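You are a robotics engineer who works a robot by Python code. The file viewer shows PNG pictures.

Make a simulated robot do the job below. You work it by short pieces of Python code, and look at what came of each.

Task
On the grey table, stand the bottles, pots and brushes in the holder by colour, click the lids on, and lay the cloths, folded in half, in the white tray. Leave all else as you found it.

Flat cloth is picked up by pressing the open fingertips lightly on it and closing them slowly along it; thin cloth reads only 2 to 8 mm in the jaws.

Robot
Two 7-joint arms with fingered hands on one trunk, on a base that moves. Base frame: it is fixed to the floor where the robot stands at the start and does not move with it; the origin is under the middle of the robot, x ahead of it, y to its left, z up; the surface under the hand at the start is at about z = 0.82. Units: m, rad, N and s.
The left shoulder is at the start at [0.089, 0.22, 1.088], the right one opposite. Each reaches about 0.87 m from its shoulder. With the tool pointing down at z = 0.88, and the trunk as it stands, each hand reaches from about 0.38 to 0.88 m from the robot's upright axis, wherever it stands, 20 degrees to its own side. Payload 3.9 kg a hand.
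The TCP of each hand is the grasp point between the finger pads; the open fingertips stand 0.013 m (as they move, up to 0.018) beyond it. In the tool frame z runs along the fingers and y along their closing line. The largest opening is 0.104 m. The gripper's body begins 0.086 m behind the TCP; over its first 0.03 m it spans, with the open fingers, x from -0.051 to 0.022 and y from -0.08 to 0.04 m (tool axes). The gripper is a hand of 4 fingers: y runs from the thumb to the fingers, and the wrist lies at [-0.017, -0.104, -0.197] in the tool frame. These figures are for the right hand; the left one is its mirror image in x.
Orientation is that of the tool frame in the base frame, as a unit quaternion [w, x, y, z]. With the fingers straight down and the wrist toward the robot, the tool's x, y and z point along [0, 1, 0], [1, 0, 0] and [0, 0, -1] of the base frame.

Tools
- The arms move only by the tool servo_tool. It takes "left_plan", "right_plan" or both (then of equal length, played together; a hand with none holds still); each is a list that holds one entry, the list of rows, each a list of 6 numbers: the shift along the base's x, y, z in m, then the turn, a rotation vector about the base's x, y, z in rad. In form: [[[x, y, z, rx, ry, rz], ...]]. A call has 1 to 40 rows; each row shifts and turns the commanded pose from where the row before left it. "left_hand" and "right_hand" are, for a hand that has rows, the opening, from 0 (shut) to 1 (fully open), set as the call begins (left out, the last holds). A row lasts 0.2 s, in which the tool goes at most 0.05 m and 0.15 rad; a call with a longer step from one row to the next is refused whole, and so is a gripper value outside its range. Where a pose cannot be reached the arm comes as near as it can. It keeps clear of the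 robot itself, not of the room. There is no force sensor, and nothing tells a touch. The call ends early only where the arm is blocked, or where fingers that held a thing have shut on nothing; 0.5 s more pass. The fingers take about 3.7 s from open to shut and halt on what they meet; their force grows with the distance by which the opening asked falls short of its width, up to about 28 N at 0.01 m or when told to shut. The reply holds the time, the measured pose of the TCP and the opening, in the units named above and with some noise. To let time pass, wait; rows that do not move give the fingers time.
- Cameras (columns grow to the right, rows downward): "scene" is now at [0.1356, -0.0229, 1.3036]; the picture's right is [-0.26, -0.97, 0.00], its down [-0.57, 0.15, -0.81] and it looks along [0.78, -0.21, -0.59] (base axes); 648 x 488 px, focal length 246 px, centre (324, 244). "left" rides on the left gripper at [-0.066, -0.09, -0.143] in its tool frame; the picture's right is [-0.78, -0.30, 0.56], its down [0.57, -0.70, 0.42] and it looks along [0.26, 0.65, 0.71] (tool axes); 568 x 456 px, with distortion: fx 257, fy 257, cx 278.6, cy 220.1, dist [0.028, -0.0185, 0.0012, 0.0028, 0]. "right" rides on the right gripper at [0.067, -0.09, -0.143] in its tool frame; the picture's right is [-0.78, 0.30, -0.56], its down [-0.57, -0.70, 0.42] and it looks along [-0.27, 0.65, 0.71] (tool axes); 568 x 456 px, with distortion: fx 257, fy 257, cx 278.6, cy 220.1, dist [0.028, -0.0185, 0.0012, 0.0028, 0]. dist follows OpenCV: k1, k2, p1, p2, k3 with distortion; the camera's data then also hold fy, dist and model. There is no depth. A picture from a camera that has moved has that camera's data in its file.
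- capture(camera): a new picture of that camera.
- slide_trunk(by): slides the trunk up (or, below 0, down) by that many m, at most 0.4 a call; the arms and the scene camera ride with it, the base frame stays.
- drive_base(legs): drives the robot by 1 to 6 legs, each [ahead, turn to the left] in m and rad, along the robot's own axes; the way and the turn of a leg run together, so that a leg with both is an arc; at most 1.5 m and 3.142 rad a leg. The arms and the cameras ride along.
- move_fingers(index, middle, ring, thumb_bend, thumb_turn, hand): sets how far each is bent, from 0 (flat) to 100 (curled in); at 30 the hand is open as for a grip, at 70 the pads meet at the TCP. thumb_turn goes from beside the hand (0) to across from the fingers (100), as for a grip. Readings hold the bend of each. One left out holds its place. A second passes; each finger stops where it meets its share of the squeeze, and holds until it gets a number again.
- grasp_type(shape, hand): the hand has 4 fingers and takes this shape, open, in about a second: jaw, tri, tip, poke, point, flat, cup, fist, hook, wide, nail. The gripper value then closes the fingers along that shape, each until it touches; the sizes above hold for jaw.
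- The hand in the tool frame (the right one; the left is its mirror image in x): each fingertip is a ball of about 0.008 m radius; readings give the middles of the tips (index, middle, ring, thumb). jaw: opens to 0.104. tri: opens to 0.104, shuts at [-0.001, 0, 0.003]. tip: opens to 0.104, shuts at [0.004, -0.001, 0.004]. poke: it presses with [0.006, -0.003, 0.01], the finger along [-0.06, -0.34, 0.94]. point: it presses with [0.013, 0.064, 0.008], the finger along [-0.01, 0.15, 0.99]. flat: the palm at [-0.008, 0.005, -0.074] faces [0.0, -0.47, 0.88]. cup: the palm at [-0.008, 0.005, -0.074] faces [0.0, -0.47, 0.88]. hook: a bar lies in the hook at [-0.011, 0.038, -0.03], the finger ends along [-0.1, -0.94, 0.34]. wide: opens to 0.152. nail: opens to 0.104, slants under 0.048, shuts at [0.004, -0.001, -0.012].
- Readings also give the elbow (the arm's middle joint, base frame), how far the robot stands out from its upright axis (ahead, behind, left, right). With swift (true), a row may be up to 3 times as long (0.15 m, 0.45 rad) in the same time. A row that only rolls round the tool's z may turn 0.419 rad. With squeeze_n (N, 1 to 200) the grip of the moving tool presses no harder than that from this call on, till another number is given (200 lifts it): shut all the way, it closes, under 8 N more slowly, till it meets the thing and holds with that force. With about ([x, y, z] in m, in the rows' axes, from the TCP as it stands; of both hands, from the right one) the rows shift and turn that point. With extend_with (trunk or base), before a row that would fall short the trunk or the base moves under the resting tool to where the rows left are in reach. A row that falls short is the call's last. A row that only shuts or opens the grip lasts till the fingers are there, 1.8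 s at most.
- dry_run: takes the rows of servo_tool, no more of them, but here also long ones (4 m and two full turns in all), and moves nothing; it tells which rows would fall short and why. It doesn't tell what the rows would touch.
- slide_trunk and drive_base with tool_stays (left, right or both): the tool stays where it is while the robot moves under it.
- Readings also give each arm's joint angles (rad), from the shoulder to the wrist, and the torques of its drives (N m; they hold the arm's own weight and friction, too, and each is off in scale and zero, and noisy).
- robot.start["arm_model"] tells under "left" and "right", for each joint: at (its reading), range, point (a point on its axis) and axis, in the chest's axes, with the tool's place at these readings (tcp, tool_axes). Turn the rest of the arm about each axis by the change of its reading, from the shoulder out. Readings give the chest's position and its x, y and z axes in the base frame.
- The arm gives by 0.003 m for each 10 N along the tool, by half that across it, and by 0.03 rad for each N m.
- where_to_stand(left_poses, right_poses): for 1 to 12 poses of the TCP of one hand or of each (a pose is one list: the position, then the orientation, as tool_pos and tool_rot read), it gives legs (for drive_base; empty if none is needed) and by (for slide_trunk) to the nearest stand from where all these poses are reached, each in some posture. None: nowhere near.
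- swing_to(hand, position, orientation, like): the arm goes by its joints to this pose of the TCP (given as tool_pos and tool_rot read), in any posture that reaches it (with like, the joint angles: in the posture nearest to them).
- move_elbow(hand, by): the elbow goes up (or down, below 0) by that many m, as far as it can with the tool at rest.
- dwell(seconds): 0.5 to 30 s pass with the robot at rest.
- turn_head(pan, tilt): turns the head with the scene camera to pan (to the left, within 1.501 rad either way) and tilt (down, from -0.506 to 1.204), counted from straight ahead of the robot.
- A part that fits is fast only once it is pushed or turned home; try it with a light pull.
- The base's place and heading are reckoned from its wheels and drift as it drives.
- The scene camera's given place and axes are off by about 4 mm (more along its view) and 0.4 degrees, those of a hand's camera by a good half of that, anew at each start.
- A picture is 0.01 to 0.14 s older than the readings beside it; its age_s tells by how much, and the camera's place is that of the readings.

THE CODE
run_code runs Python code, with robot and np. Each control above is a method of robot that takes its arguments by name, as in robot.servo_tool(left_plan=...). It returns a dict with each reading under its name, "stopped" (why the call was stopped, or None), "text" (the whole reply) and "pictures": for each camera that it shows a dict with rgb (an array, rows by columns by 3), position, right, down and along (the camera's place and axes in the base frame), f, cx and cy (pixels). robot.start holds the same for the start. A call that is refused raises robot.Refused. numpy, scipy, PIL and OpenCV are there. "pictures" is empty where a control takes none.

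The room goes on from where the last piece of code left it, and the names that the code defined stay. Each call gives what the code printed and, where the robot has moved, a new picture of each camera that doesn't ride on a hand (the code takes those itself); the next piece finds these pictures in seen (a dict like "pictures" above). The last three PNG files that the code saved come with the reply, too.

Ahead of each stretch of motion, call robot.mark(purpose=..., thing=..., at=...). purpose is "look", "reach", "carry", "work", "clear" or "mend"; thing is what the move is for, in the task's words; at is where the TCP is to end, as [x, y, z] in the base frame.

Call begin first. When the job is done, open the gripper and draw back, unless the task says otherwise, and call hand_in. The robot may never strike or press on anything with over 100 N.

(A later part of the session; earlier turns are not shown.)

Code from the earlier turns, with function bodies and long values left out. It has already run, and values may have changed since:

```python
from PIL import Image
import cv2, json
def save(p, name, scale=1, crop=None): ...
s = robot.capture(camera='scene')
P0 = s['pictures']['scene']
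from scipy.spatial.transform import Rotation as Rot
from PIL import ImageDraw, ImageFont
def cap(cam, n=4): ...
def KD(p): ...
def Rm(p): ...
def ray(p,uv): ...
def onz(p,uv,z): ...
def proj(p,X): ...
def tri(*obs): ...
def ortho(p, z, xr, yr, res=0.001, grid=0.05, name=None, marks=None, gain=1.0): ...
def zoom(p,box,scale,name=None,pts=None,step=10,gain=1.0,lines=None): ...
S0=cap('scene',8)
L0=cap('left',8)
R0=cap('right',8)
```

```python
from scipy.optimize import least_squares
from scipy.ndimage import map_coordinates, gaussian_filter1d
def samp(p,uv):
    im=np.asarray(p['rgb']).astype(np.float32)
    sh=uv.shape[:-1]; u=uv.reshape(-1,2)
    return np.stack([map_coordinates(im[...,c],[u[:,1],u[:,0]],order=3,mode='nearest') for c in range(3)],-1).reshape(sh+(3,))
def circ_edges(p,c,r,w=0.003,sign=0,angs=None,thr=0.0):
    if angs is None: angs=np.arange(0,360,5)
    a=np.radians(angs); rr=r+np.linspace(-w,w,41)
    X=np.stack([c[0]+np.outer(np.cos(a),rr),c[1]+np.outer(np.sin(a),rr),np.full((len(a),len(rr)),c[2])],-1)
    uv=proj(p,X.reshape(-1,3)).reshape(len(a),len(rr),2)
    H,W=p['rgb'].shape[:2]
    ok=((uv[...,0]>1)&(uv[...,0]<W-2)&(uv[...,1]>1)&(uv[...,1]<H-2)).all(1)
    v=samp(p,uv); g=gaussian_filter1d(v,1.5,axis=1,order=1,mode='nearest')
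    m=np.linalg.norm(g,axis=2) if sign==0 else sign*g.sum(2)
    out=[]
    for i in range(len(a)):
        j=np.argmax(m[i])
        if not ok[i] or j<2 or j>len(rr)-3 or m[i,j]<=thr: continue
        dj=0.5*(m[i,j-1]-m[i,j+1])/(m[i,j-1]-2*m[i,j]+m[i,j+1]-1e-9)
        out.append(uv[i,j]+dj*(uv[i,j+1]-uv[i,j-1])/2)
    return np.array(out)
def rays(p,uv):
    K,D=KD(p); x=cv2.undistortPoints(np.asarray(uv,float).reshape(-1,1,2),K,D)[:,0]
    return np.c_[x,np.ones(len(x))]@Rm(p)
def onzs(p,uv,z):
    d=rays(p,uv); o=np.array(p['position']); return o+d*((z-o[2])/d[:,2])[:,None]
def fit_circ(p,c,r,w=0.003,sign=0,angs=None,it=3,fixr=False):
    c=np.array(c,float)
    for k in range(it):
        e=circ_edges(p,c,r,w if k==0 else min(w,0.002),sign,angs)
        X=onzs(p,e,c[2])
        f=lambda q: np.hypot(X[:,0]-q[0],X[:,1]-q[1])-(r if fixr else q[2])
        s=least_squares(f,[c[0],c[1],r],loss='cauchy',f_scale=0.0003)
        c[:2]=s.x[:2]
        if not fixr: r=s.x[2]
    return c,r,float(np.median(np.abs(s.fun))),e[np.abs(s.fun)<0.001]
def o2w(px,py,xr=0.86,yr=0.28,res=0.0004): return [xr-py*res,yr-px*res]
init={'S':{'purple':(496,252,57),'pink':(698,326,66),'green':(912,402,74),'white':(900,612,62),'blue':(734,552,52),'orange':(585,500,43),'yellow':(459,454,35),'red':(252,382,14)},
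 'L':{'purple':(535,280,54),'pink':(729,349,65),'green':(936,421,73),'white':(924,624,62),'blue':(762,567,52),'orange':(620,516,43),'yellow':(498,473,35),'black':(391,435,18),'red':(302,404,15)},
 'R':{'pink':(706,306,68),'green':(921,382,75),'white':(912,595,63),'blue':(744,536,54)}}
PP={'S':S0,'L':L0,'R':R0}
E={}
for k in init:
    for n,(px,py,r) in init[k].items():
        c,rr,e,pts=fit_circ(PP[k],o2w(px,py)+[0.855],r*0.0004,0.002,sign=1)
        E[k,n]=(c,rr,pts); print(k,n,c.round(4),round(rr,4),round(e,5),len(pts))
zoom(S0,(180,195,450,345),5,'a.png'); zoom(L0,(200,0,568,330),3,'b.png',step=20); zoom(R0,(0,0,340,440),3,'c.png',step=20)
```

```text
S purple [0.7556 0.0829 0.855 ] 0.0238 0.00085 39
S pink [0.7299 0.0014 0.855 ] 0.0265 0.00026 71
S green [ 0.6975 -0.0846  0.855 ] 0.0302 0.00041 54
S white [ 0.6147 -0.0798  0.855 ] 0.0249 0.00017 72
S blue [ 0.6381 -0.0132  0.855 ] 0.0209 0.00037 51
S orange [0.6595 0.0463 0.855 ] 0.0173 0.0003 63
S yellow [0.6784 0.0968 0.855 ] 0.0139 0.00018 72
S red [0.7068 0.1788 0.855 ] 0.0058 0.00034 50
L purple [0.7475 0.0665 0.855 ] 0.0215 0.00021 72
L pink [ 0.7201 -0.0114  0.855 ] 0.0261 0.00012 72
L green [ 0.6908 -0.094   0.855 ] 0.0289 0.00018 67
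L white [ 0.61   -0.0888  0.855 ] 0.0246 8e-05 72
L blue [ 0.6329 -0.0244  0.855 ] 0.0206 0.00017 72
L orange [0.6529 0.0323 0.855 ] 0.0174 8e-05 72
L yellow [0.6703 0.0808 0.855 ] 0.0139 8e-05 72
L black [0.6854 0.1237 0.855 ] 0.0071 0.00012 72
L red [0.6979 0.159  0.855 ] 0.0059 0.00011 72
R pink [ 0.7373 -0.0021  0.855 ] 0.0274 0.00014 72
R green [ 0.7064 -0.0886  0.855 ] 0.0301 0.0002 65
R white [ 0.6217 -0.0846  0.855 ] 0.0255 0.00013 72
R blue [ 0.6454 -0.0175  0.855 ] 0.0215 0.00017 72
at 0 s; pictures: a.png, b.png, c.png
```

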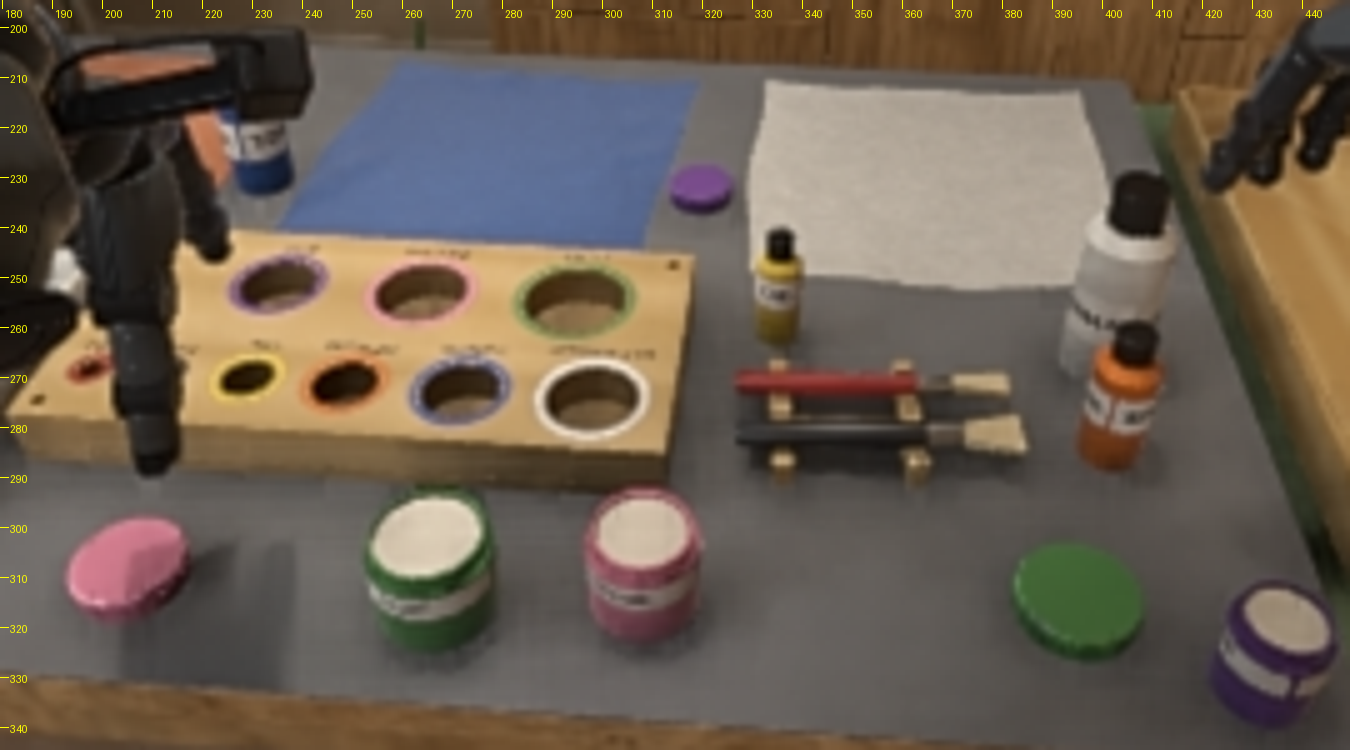

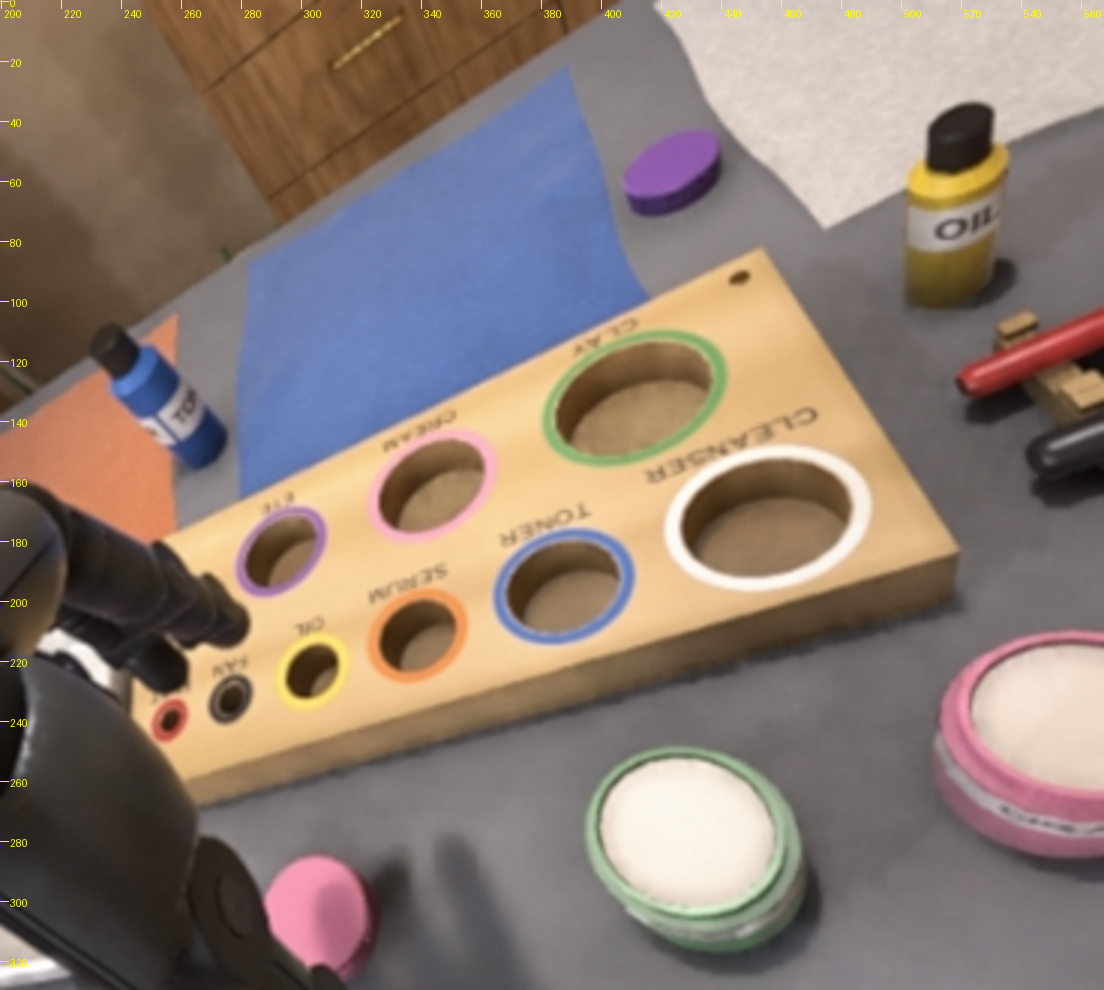

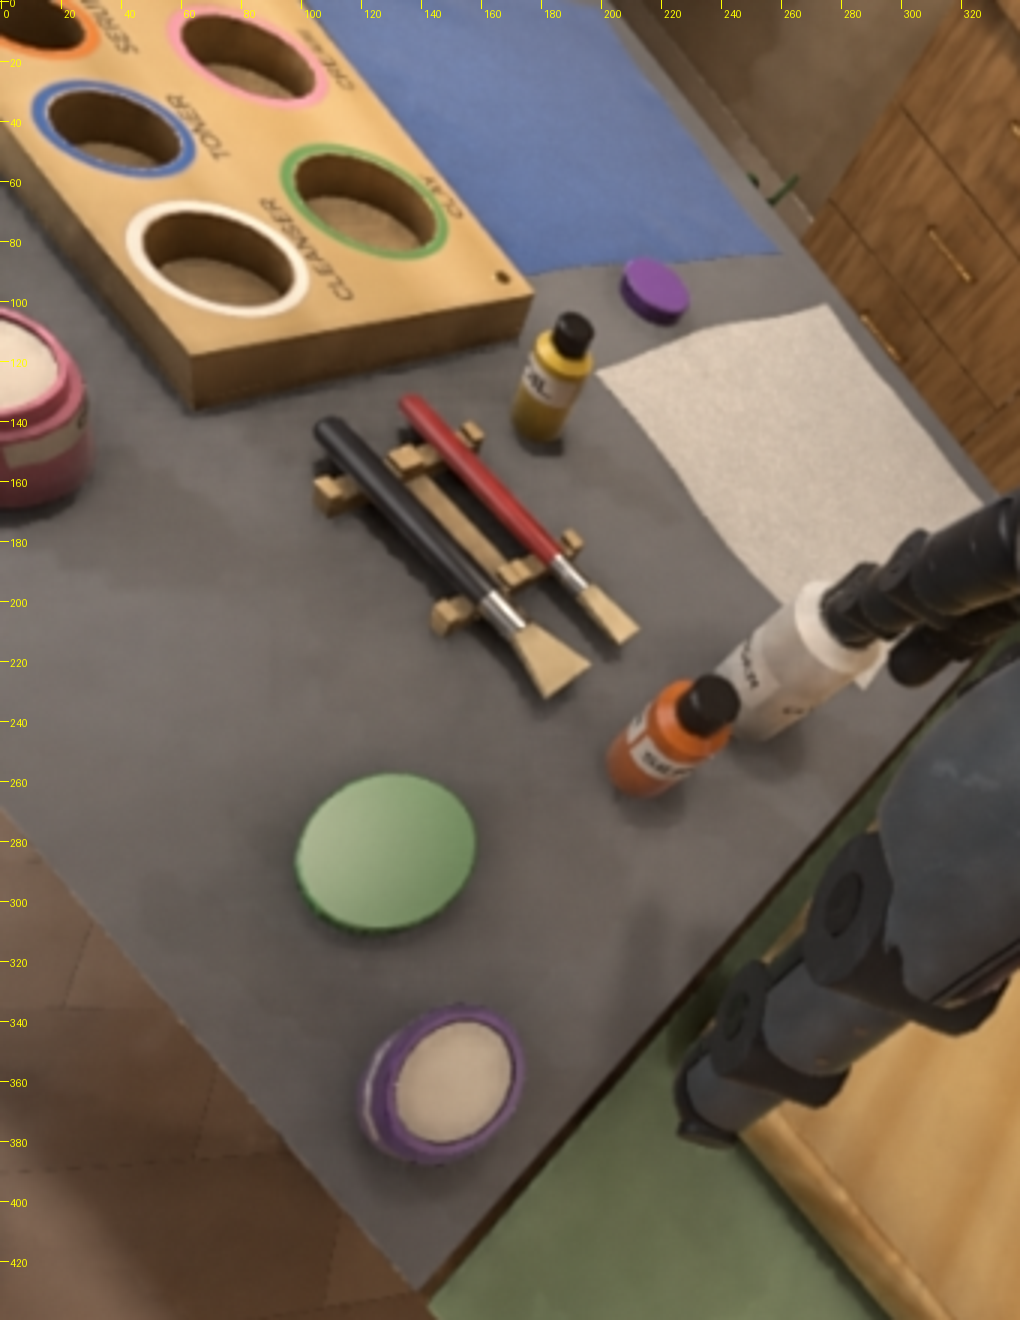

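```python
def corr(p,dt,dr):
    q=dict(p); R=Rot.from_rotvec(dr).as_matrix()
    q['position']=np.array(p['position'])+dt
    M=Rm(p)@R.T
    q['right'],q['down'],q['along']=M
    return q
obs=[]  # (cam, name, uv, sigma)
for (k,n),(c,rr,pts) in E.items():
    sg=0.15 if k!='S' else (0.15 if n in('pink','white','yellow','orange') else 0.5)
    obs.append((k,'h_'+n,proj(PP[k],c)[0],sg))
def oo(k,n,px,py,s=0.5): obs.append((k,n,proj(PP[k],o2w(px,py)+[0.855])[0],s))
oo('S','h_screwBR',1070,357,.4);oo('L','h_screwBR',1090,379,.4);oo('R','h_screwBR',1079,338,.4)
oo('S','h_cBR',1106,342);oo('L','h_cBR',1126,363);oo('R','h_cBR',1116,321)
oo('S','h_cFR',973,738);oo('L','h_cFR',990,742);oo('R','h_cFR',985,717)
oo('L','t_cFR',962,768,1);oo('R','t_cFR',1030,768,1)
oo('S','h_cFL',158,446);oo('S','h_screwFL',192,428)
for k,n,uv in [('S','t_blueFR',(319.7,211.3)),('L','t_blueFR',(389.2,21.5)),('R','t_blueFR',(260.5,84.2)),
 ('L','t_whNL',(474.8,76.2)),('R','t_whNL',(198.5,123.5)),('S','t_whFL',(332.5,210.5)),('R','t_whFL',(275.5,100.8)),('L','t_whFL',(417.5,0.5)),
 ('S','t_blueFL',(258.9,206.9)),('L','t_blueFL',(282.2,86.8)),('S','plid',(319.9,231.5)),('L','plid',(423.8,54.5)),('R','plid',(218.2,94.8))]:
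    obs.append((k,n,np.array(uv),0.7))
def z2u(k,px,py):
    b,s={'S':((180,195),5),'L':((200,0),3),'R':((0,0),3)}[k]; return np.array([b[0]+px/s-.5,b[1]+py/s-.5])
# circles on pots / lids
for k,n,px,py,z,r,sg in [('S','gpot',430,535,0.868,0.024,-1),('L','gpot',688,830,0.868,0.024,-1),('S','ppot',644,531,0.868,0.021,-1),('S','vpot',1288,622,0.86,0.017,-1),('R','vpot',453,1082,0.86,0.017,-1),
     ('R','glid',386,850,0.832,0.029,-1),('S','glid',1078,592,0.832,0.029,0),('S','klid',128,559,0.832,0.026,0)]:
    c,rr,e,pts=fit_circ(PP[k],onz(PP[k],z2u(k,px,py),z),r,0.003,sign=sg)
    print(k,n,c.round(4),round(rr,4),round(e,5),len(pts))
    obs.append((k,n,proj(PP[k],c)[0],0.25 if (k,n)!=('S','glid') else 0.6))
obs=[o for o in obs if o[1] not in ('ppot','klid')]
names=sorted({o[1] for o in obs}); cams=['S','L','R']
X0={n:onz(PP[[o for o in obs if o[1]==n][0][0]],[o for o in obs if o[1]==n][0][2],0.855 if n[:2]=='h_' else 0.83) for n in names}
def unpack(x):
    C={k:corr(PP[k],x[6*i:6*i+3],x[6*i+3:6*i+6]) for i,k in enumerate(cams)}
    zh,zt=x[18],x[19]; X={}
    for j,n in enumerate(names):
        v=x[20+3*j:23+3*j].copy()
        if n[:2]=='h_': v[2]=zh
        if n[:2]=='t_': v[2]=zt+0.001
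        X[n]=v
    return C,X,zh,zt
def res(x):
    C,X,zh,zt=unpack(x); r=[(proj(C[k],X[n])[0]-uv)/s for k,n,uv,s in obs]
    for i,k in enumerate(cams):
        r.append(x[6*i:6*i+3]/(0.004 if k=='S' else 0.003)); r.append(x[6*i+3:6*i+6]/0.007)
    return np.concatenate(r)
x0=np.concatenate([np.zeros(18),[0.855,0.82]]+[X0[n] for n in names])
sol=least_squares(res,x0,loss='soft_l1',x_scale=0.001)
C,X,zh,zt=unpack(sol.x)
print('cost',sol.cost,zh,zt); print(sol.x[:18].reshape(3,6).round(4))
for n in names: print(n,X[n].round(4),[(k,(proj(C[k],X[n])[0]-uv).round(1).tolist()) for k,nn,uv,s in obs if nn==n])
print(onz(S0,(605,470),0.0),onz(S0,(605,470),0.4))
```

```text
S gpot [0.5301 0.0102 0.868 ] 0.0237 0.00026 66
L gpot [ 0.5272 -0.0011  0.868 ] 0.0237 0.00034 55
S ppot [ 0.5071 -0.0844  0.868 ] 0.0206 0.00036 64
S vpot [ 0.3947 -0.3443  0.86  ] 0.0165 0.00024 72
R vpot [ 0.3991 -0.3442  0.86  ] 0.0165 9e-05 72
R glid [ 0.4575 -0.2845  0.832 ] 0.0285 0.00013 72
S glid [ 0.4499 -0.2791  0.832 ] 0.0291 0.00026 64
S klid [0.585  0.1539 0.832 ] 0.0265 0.00034 64
cost 10.597916989705224 0.8480637132999082 0.8135659977303434
[[ 0.0027 -0.0013 -0.0045 -0.0075  0.0025 -0.0032]
 [ 0.0003  0.0037  0.0037  0.0053 -0.0028  0.007 ]
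 [-0.0018 -0.0019 -0.0007 -0.0029  0.0135 -0.0017]]
glid [ 0.4527 -0.2873  0.8248] [('R', [-0.0, -0.0]), ('S', [0.2, 0.1])]
gpot [0.5308 0.0042 0.8634] [('S', [0.0, -0.0]), ('L', [-0.0, 0.0])]
h_black [0.6957 0.1354 0.8481] [('L', [-0.0, -0.0])]
h_blue [ 0.6414 -0.0193  0.8481] [('S', [-0.1, -0.1]), ('L', [-0.0, 0.0]), ('R', [0.0, 0.0])]
h_cBR [ 0.7269 -0.1698  0.8481] [('S', [0.1, 0.0]), ('L', [-0.1, 0.2]), ('R', [0.2, 0.2])]
h_cFL [0.6831 0.21   0.8481] [('S', [0.0, 0.0])]
h_cFR [ 0.5695 -0.115   0.8481] [('S', [-0.4, -0.4]), ('L', [0.2, -0.3]), ('R', [-0.3, -0.2])]
h_green [ 0.702  -0.0912  0.8481] [('S', [-0.1, -0.3]), ('L', [0.0, -0.0]), ('R', [-0.0, -0.0])]
h_orange [0.6621 0.0399 0.8481] [('S', [0.1, -0.0]), ('L', [-0.0, 0.0])]
h_pink [ 0.7323 -0.0052  0.8481] [('S', [0.0, 0.0]), ('L', [-0.0, -0.0]), ('R', [0.0, -0.0])]
h_purple [0.7608 0.0762 0.8481] [('S', [0.1, -0.6]), ('L', [0.0, 0.0])]
h_red [0.7088 0.1724 0.8481] [('S', [-0.1, -0.1]), ('L', [0.0, -0.0])]
h_screwBR [ 0.7202 -0.1549  0.8481] [('S', [-0.0, 0.1]), ('L', [-0.1, 0.2]), ('R', [0.2, 0.2])]
h_screwFL [0.6903 0.1965 0.8481] [('S', [0.0, 0.0])]
h_white [ 0.6179 -0.0863  0.8481] [('S', [0.0, -0.0]), ('L', [-0.0, 0.0]), ('R', [0.0, 0.0])]
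h_yellow [0.6802 0.0905 0.8481] [('S', [-0.0, 0.1]), ('L', [-0.0, -0.0])]
plid [ 0.8331 -0.2008  0.8274] [('S', [-0.2, -0.1]), ('L', [0.1, 0.1]), ('R', [0.1, -0.0])]
t_blueFL [ 1.0968 -0.0087  0.8146] [('S', [0.6, -0.2]), ('L', [-0.2, 0.3])]
t_blueFR [ 0.9975 -0.2418  0.8146] [('S', [-0.2, -0.2]), ('L', [0.1, -0.4]), ('R', [-0.4, -0.1])]
t_cFR [ 0.5697 -0.116   0.8146] [('L', [-0.1, 1.3]), ('R', [0.9, -0.0])]
t_whFL [ 0.9874 -0.2951  0.8146] [('S', [0.3, 0.2]), ('R', [0.1, 0.1]), ('L', [-0.1, 0.1])]
t_whNL [ 0.7442 -0.2108  0.8146] [('L', [-0.0, -0.4]), ('R', [-0.4, -0.0])]
vpot [ 0.3929 -0.3467  0.8614] [('S', [-0.0, -0.0]), ('R', [0.0, 0.0])]
[ 0.09669278 -1.16902394  0.        ] [ 0.10863117 -0.8173443   0.4       ]
at 0 s; pictures: none, as the robot has not moved
```

```python
Sc,Lc,Rc=C['S'],C['L'],C['R']
ZT,ZH=zt,zh
def tile(ims,name,cols=None):
    cols=cols or len(ims); w=max(i.width for i in ims); h=max(i.height for i in ims); rows=(len(ims)+cols-1)//cols
    I=Image.new('RGB',(w*cols,h*rows))
    for k,i in enumerate(ims): I.paste(i,((k%cols)*w,(k//cols)*h))
    I.save(name)
def upright(p,c,w=0.08,z0=None,z1=None,res=0.0002,grid=0.01,gain=1.2,pts=None):
    # picture warped onto the vertical plane through c that faces the camera
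    z0=ZT-0.02 if z0 is None else z0; z1=ZT+0.15 if z1 is None else z1
    d=np.array([c[0]-p['position'][0],c[1]-p['position'][1],0]); d/=np.linalg.norm(d); r=np.array([d[1],-d[0],0])
    ss=np.arange(-w/2,w/2,res); zs=np.arange(z1,z0,-res); Sg,Zg=np.meshgrid(ss,zs)
    Xw=np.array([c[0],c[1],0])+Sg[...,None]*r+Zg[...,None]*np.array([0,0,1.])
    uv=proj(p,Xw.reshape(-1,3)).reshape(Sg.shape+(2,)).astype(np.float32)
    im=cv2.remap(np.asarray(p['rgb']).astype(np.float32),uv[...,0],uv[...,1],cv2.INTER_CUBIC)
    I=Image.fromarray(np.clip(im*gain,0,255).astype(np.uint8)); dr=ImageDraw.Draw(I,'RGBA')
    if grid:
        for k in range(int(np.ceil((z0-ZT)/grid)),int((z1-ZT)/grid)+1):
            y=(z1-ZT-k*grid)/res; dr.line([(0,y),(I.width,y)],fill=(0,255,255,50)); dr.text((1,y-10),'%d'%round(k*grid*1000),fill=(255,255,0,255))
        for k in range(-int(w/2/grid),int(w/2/grid)+1):
            x=(k*grid+w/2)/res; dr.line([(x,0),(x,I.height)],fill=(0,255,255,110 if k==0 else 50))
    if pts is not None:
        o=np.array(p['position'])
        for Q in pts:
            t=((np.array([c[0],c[1],0])-o)@d)/((Q-o)@d); Y=o+t*(Q-o)
            x=((Y-np.array([c[0],c[1],0]))@r+w/2)/res; y=(z1-Y[2])/res; dr.ellipse([x-.8,y-.8,x+.8,y+.8],fill=(255,0,0,255))
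    return I
print('oil',tri((Sc,z2u('S',781,236)),(Lc,z2u('L',962,122)),(Rc,z2u('R',574,326))))
print('serum',tri((Sc,z2u('S',1139,334)),(Rc,z2u('R',715,696))))
print('toner top',onz(Lc,z2u('L',108,334),0.92),'base',onz(Lc,z2u('L',203,447),ZT),onz(Sc,z2u('S',265,178),ZT))
print('cleanser base',onz(Sc,z2u('S',1100,352),ZT),onz(Rc,z2u('R',755,700),ZT))
print('red end',tri((Sc,z2u('S',737,381)),(Lc,z2u('L',962,385)),(Rc,z2u('R',406,399))))
print('black end',tri((Sc,z2u('S',737,433)),(Lc,z2u('L',1030,458)),(Rc,z2u('R',320,423))))
print('red ferrule',tri((Sc,z2u('S',917,382)),(Rc,z2u('R',557,562))), 'tip',tri((Sc,z2u('S',1010,384)),(Rc,z2u('R',630,637))))
print('black ferrule',tri((Sc,z2u('S',930,434)),(Rc,z2u('R',490,598))), 'tip',tri((Sc,z2u('S',1026,434)),(Rc,z2u('R',569,682))))
tile([upright(Sc,(0.679,-0.21),0.06,z1=ZT+0.1),upright(Lc,(0.679,-0.21),0.06,z1=ZT+0.1),upright(Rc,(0.679,-0.21),0.06,z1=ZT+0.1),upright(Sc,(0.545,-0.352),0.06,z1=ZT+0.1),upright(Rc,(0.545,-0.352),0.06,z1=ZT+0.1)],'a.png')
tile([upright(Sc,(0.615,-0.39),0.07),upright(Rc,(0.615,-0.39),0.07),upright(Sc,(0.94,0.095),0.07),upright(Lc,(0.94,0.095),0.07)],'b.png')
ortho(Rc,ZT+0.022,(0.53,0.67),(-0.33,-0.13),0.00015,grid=0.01,name='c.png',gain=1.3)
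```

```text
oil (array([ 0.67894458, -0.20842117,  0.88899577]), [0.0003, 0.0003, 0.0006])
serum (array([ 0.54014699, -0.35270863,  0.89997988]), [0.0008, 0.0008])
toner top [0.94164635 0.09167685 0.92      ] base [0.93693118 0.09634148 0.813566  ] [0.94010019 0.09538753 0.813566  ]
cleanser base [ 0.6169924  -0.39235429  0.813566  ] [ 0.61293626 -0.39127037  0.813566  ]
red end (array([ 0.62714741, -0.16784463,  0.83283164]), [0.0009, 0.0006, 0.0004])
black end (array([ 0.58788457, -0.15619618,  0.83425772]), [0.0016, 0.0018, 0.0013])
red ferrule (array([ 0.6001745 , -0.26589207,  0.83267161]), [0.0007, 0.0007]) tip (array([ 0.58608507, -0.31489331,  0.83366234]), [0.0004, 0.0004])
black ferrule (array([ 0.55922957, -0.25522732,  0.83592192]), [0.0006, 0.0006]) tip (array([ 0.54531915, -0.30393586,  0.83672328]), [0.0004, 0.0004])
at 0 s; pictures: a.png, b.png, c.png
```

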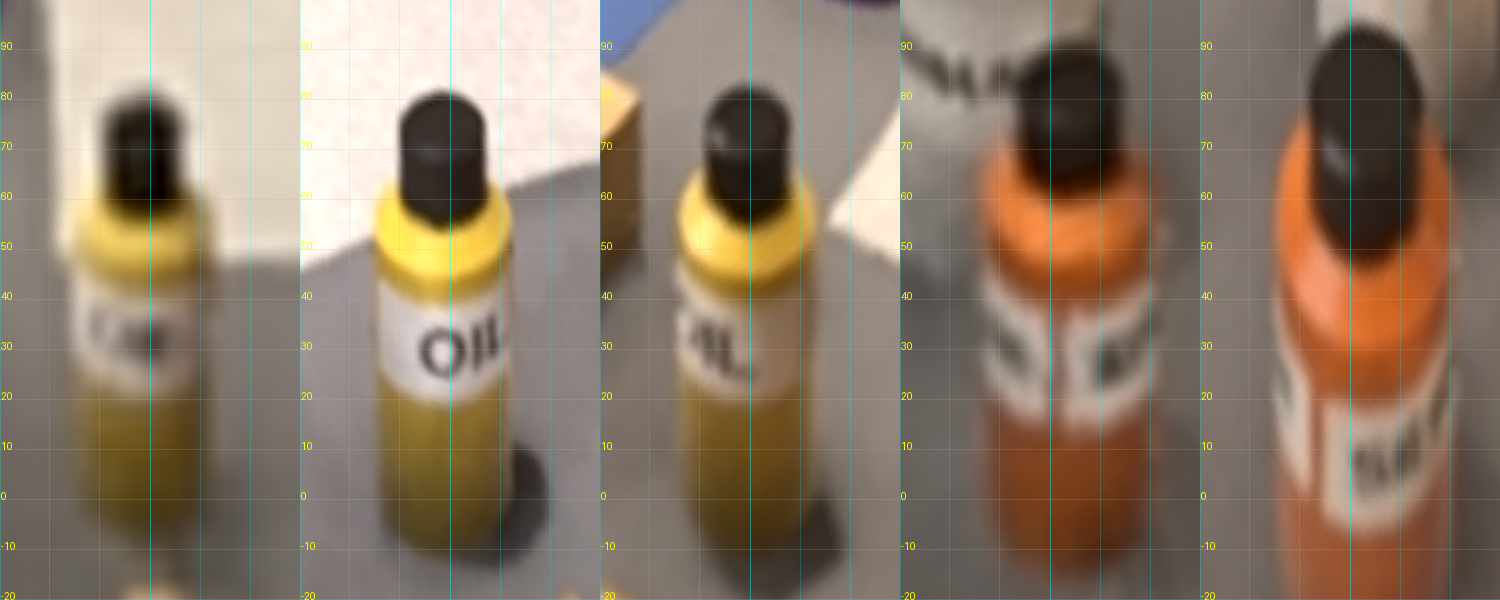

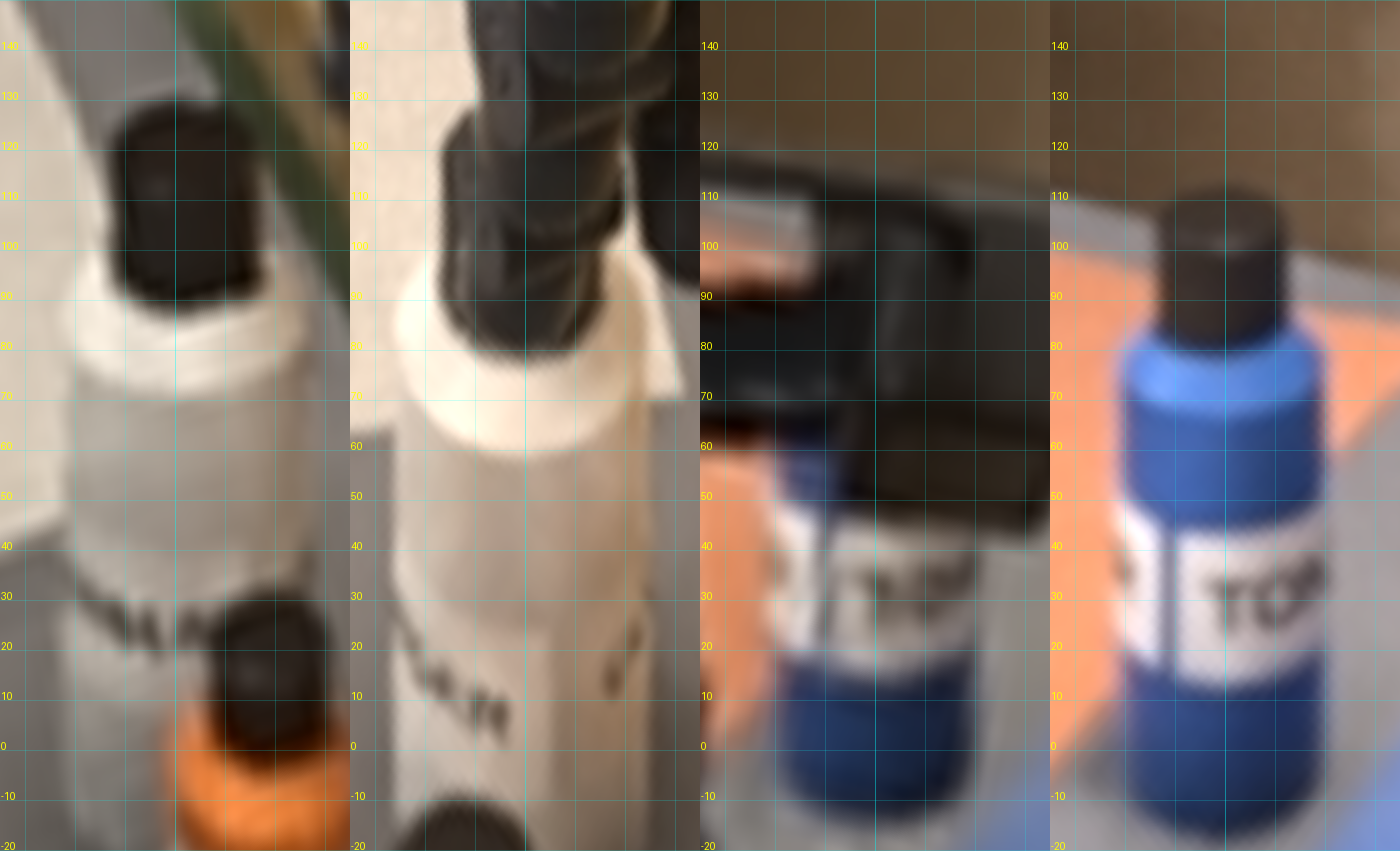

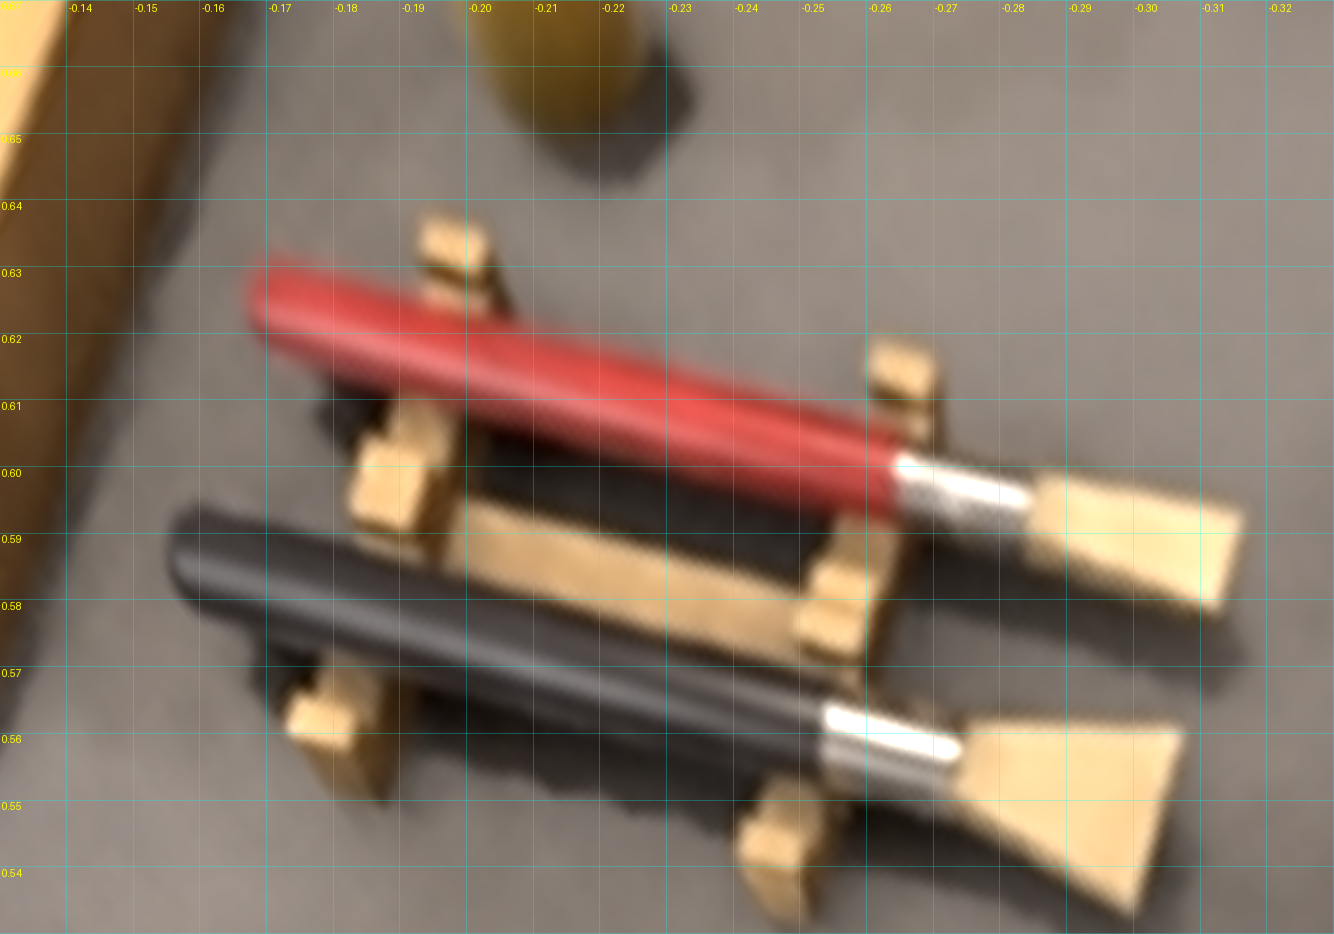

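```python
gp=X['gpot'];vp=X['vpot']
pk=onz(Sc,z2u('S',644,531),0.8634); print(pk)
tile([upright(Sc,gp,0.075,z0=ZT-0.05,z1=ZT+0.1),upright(Sc,pk,0.075,z0=ZT-0.05,z1=ZT+0.1),upright(Rc,pk,0.075,z0=ZT-0.05,z1=ZT+0.1),upright(Sc,vp,0.075,z0=ZT-0.05,z1=ZT+0.1)],'a.png')
def oc(p,c,z,h=0.04,res=0.0002,**k): return ortho(p,z,(c[0]-h,c[0]+h),(c[1]-h,c[1]+h),res,grid=0.01,**k)
tile([oc(Lc,gp,0.8634),oc(Lc,pk,0.8634),oc(Rc,pk,0.8634),oc(Rc,vp,0.8614,gain=1.4),oc(Lc,X['plid'],0.826),oc(Rc,X['plid'],0.826)],'b.png',3)
tile([oc(Lc,X['h_'+n],ZH) for n in ('white','green','yellow')]+[oc(Rc,X['h_'+n],ZH) for n in ('white','green')]+[oc(Lc,(0.70,0.155),ZH)],'c.png',3)
```

```text
[ 0.50906166 -0.09112504  0.8634    ]
at 0 s; pictures: a.png, b.png, c.png
```

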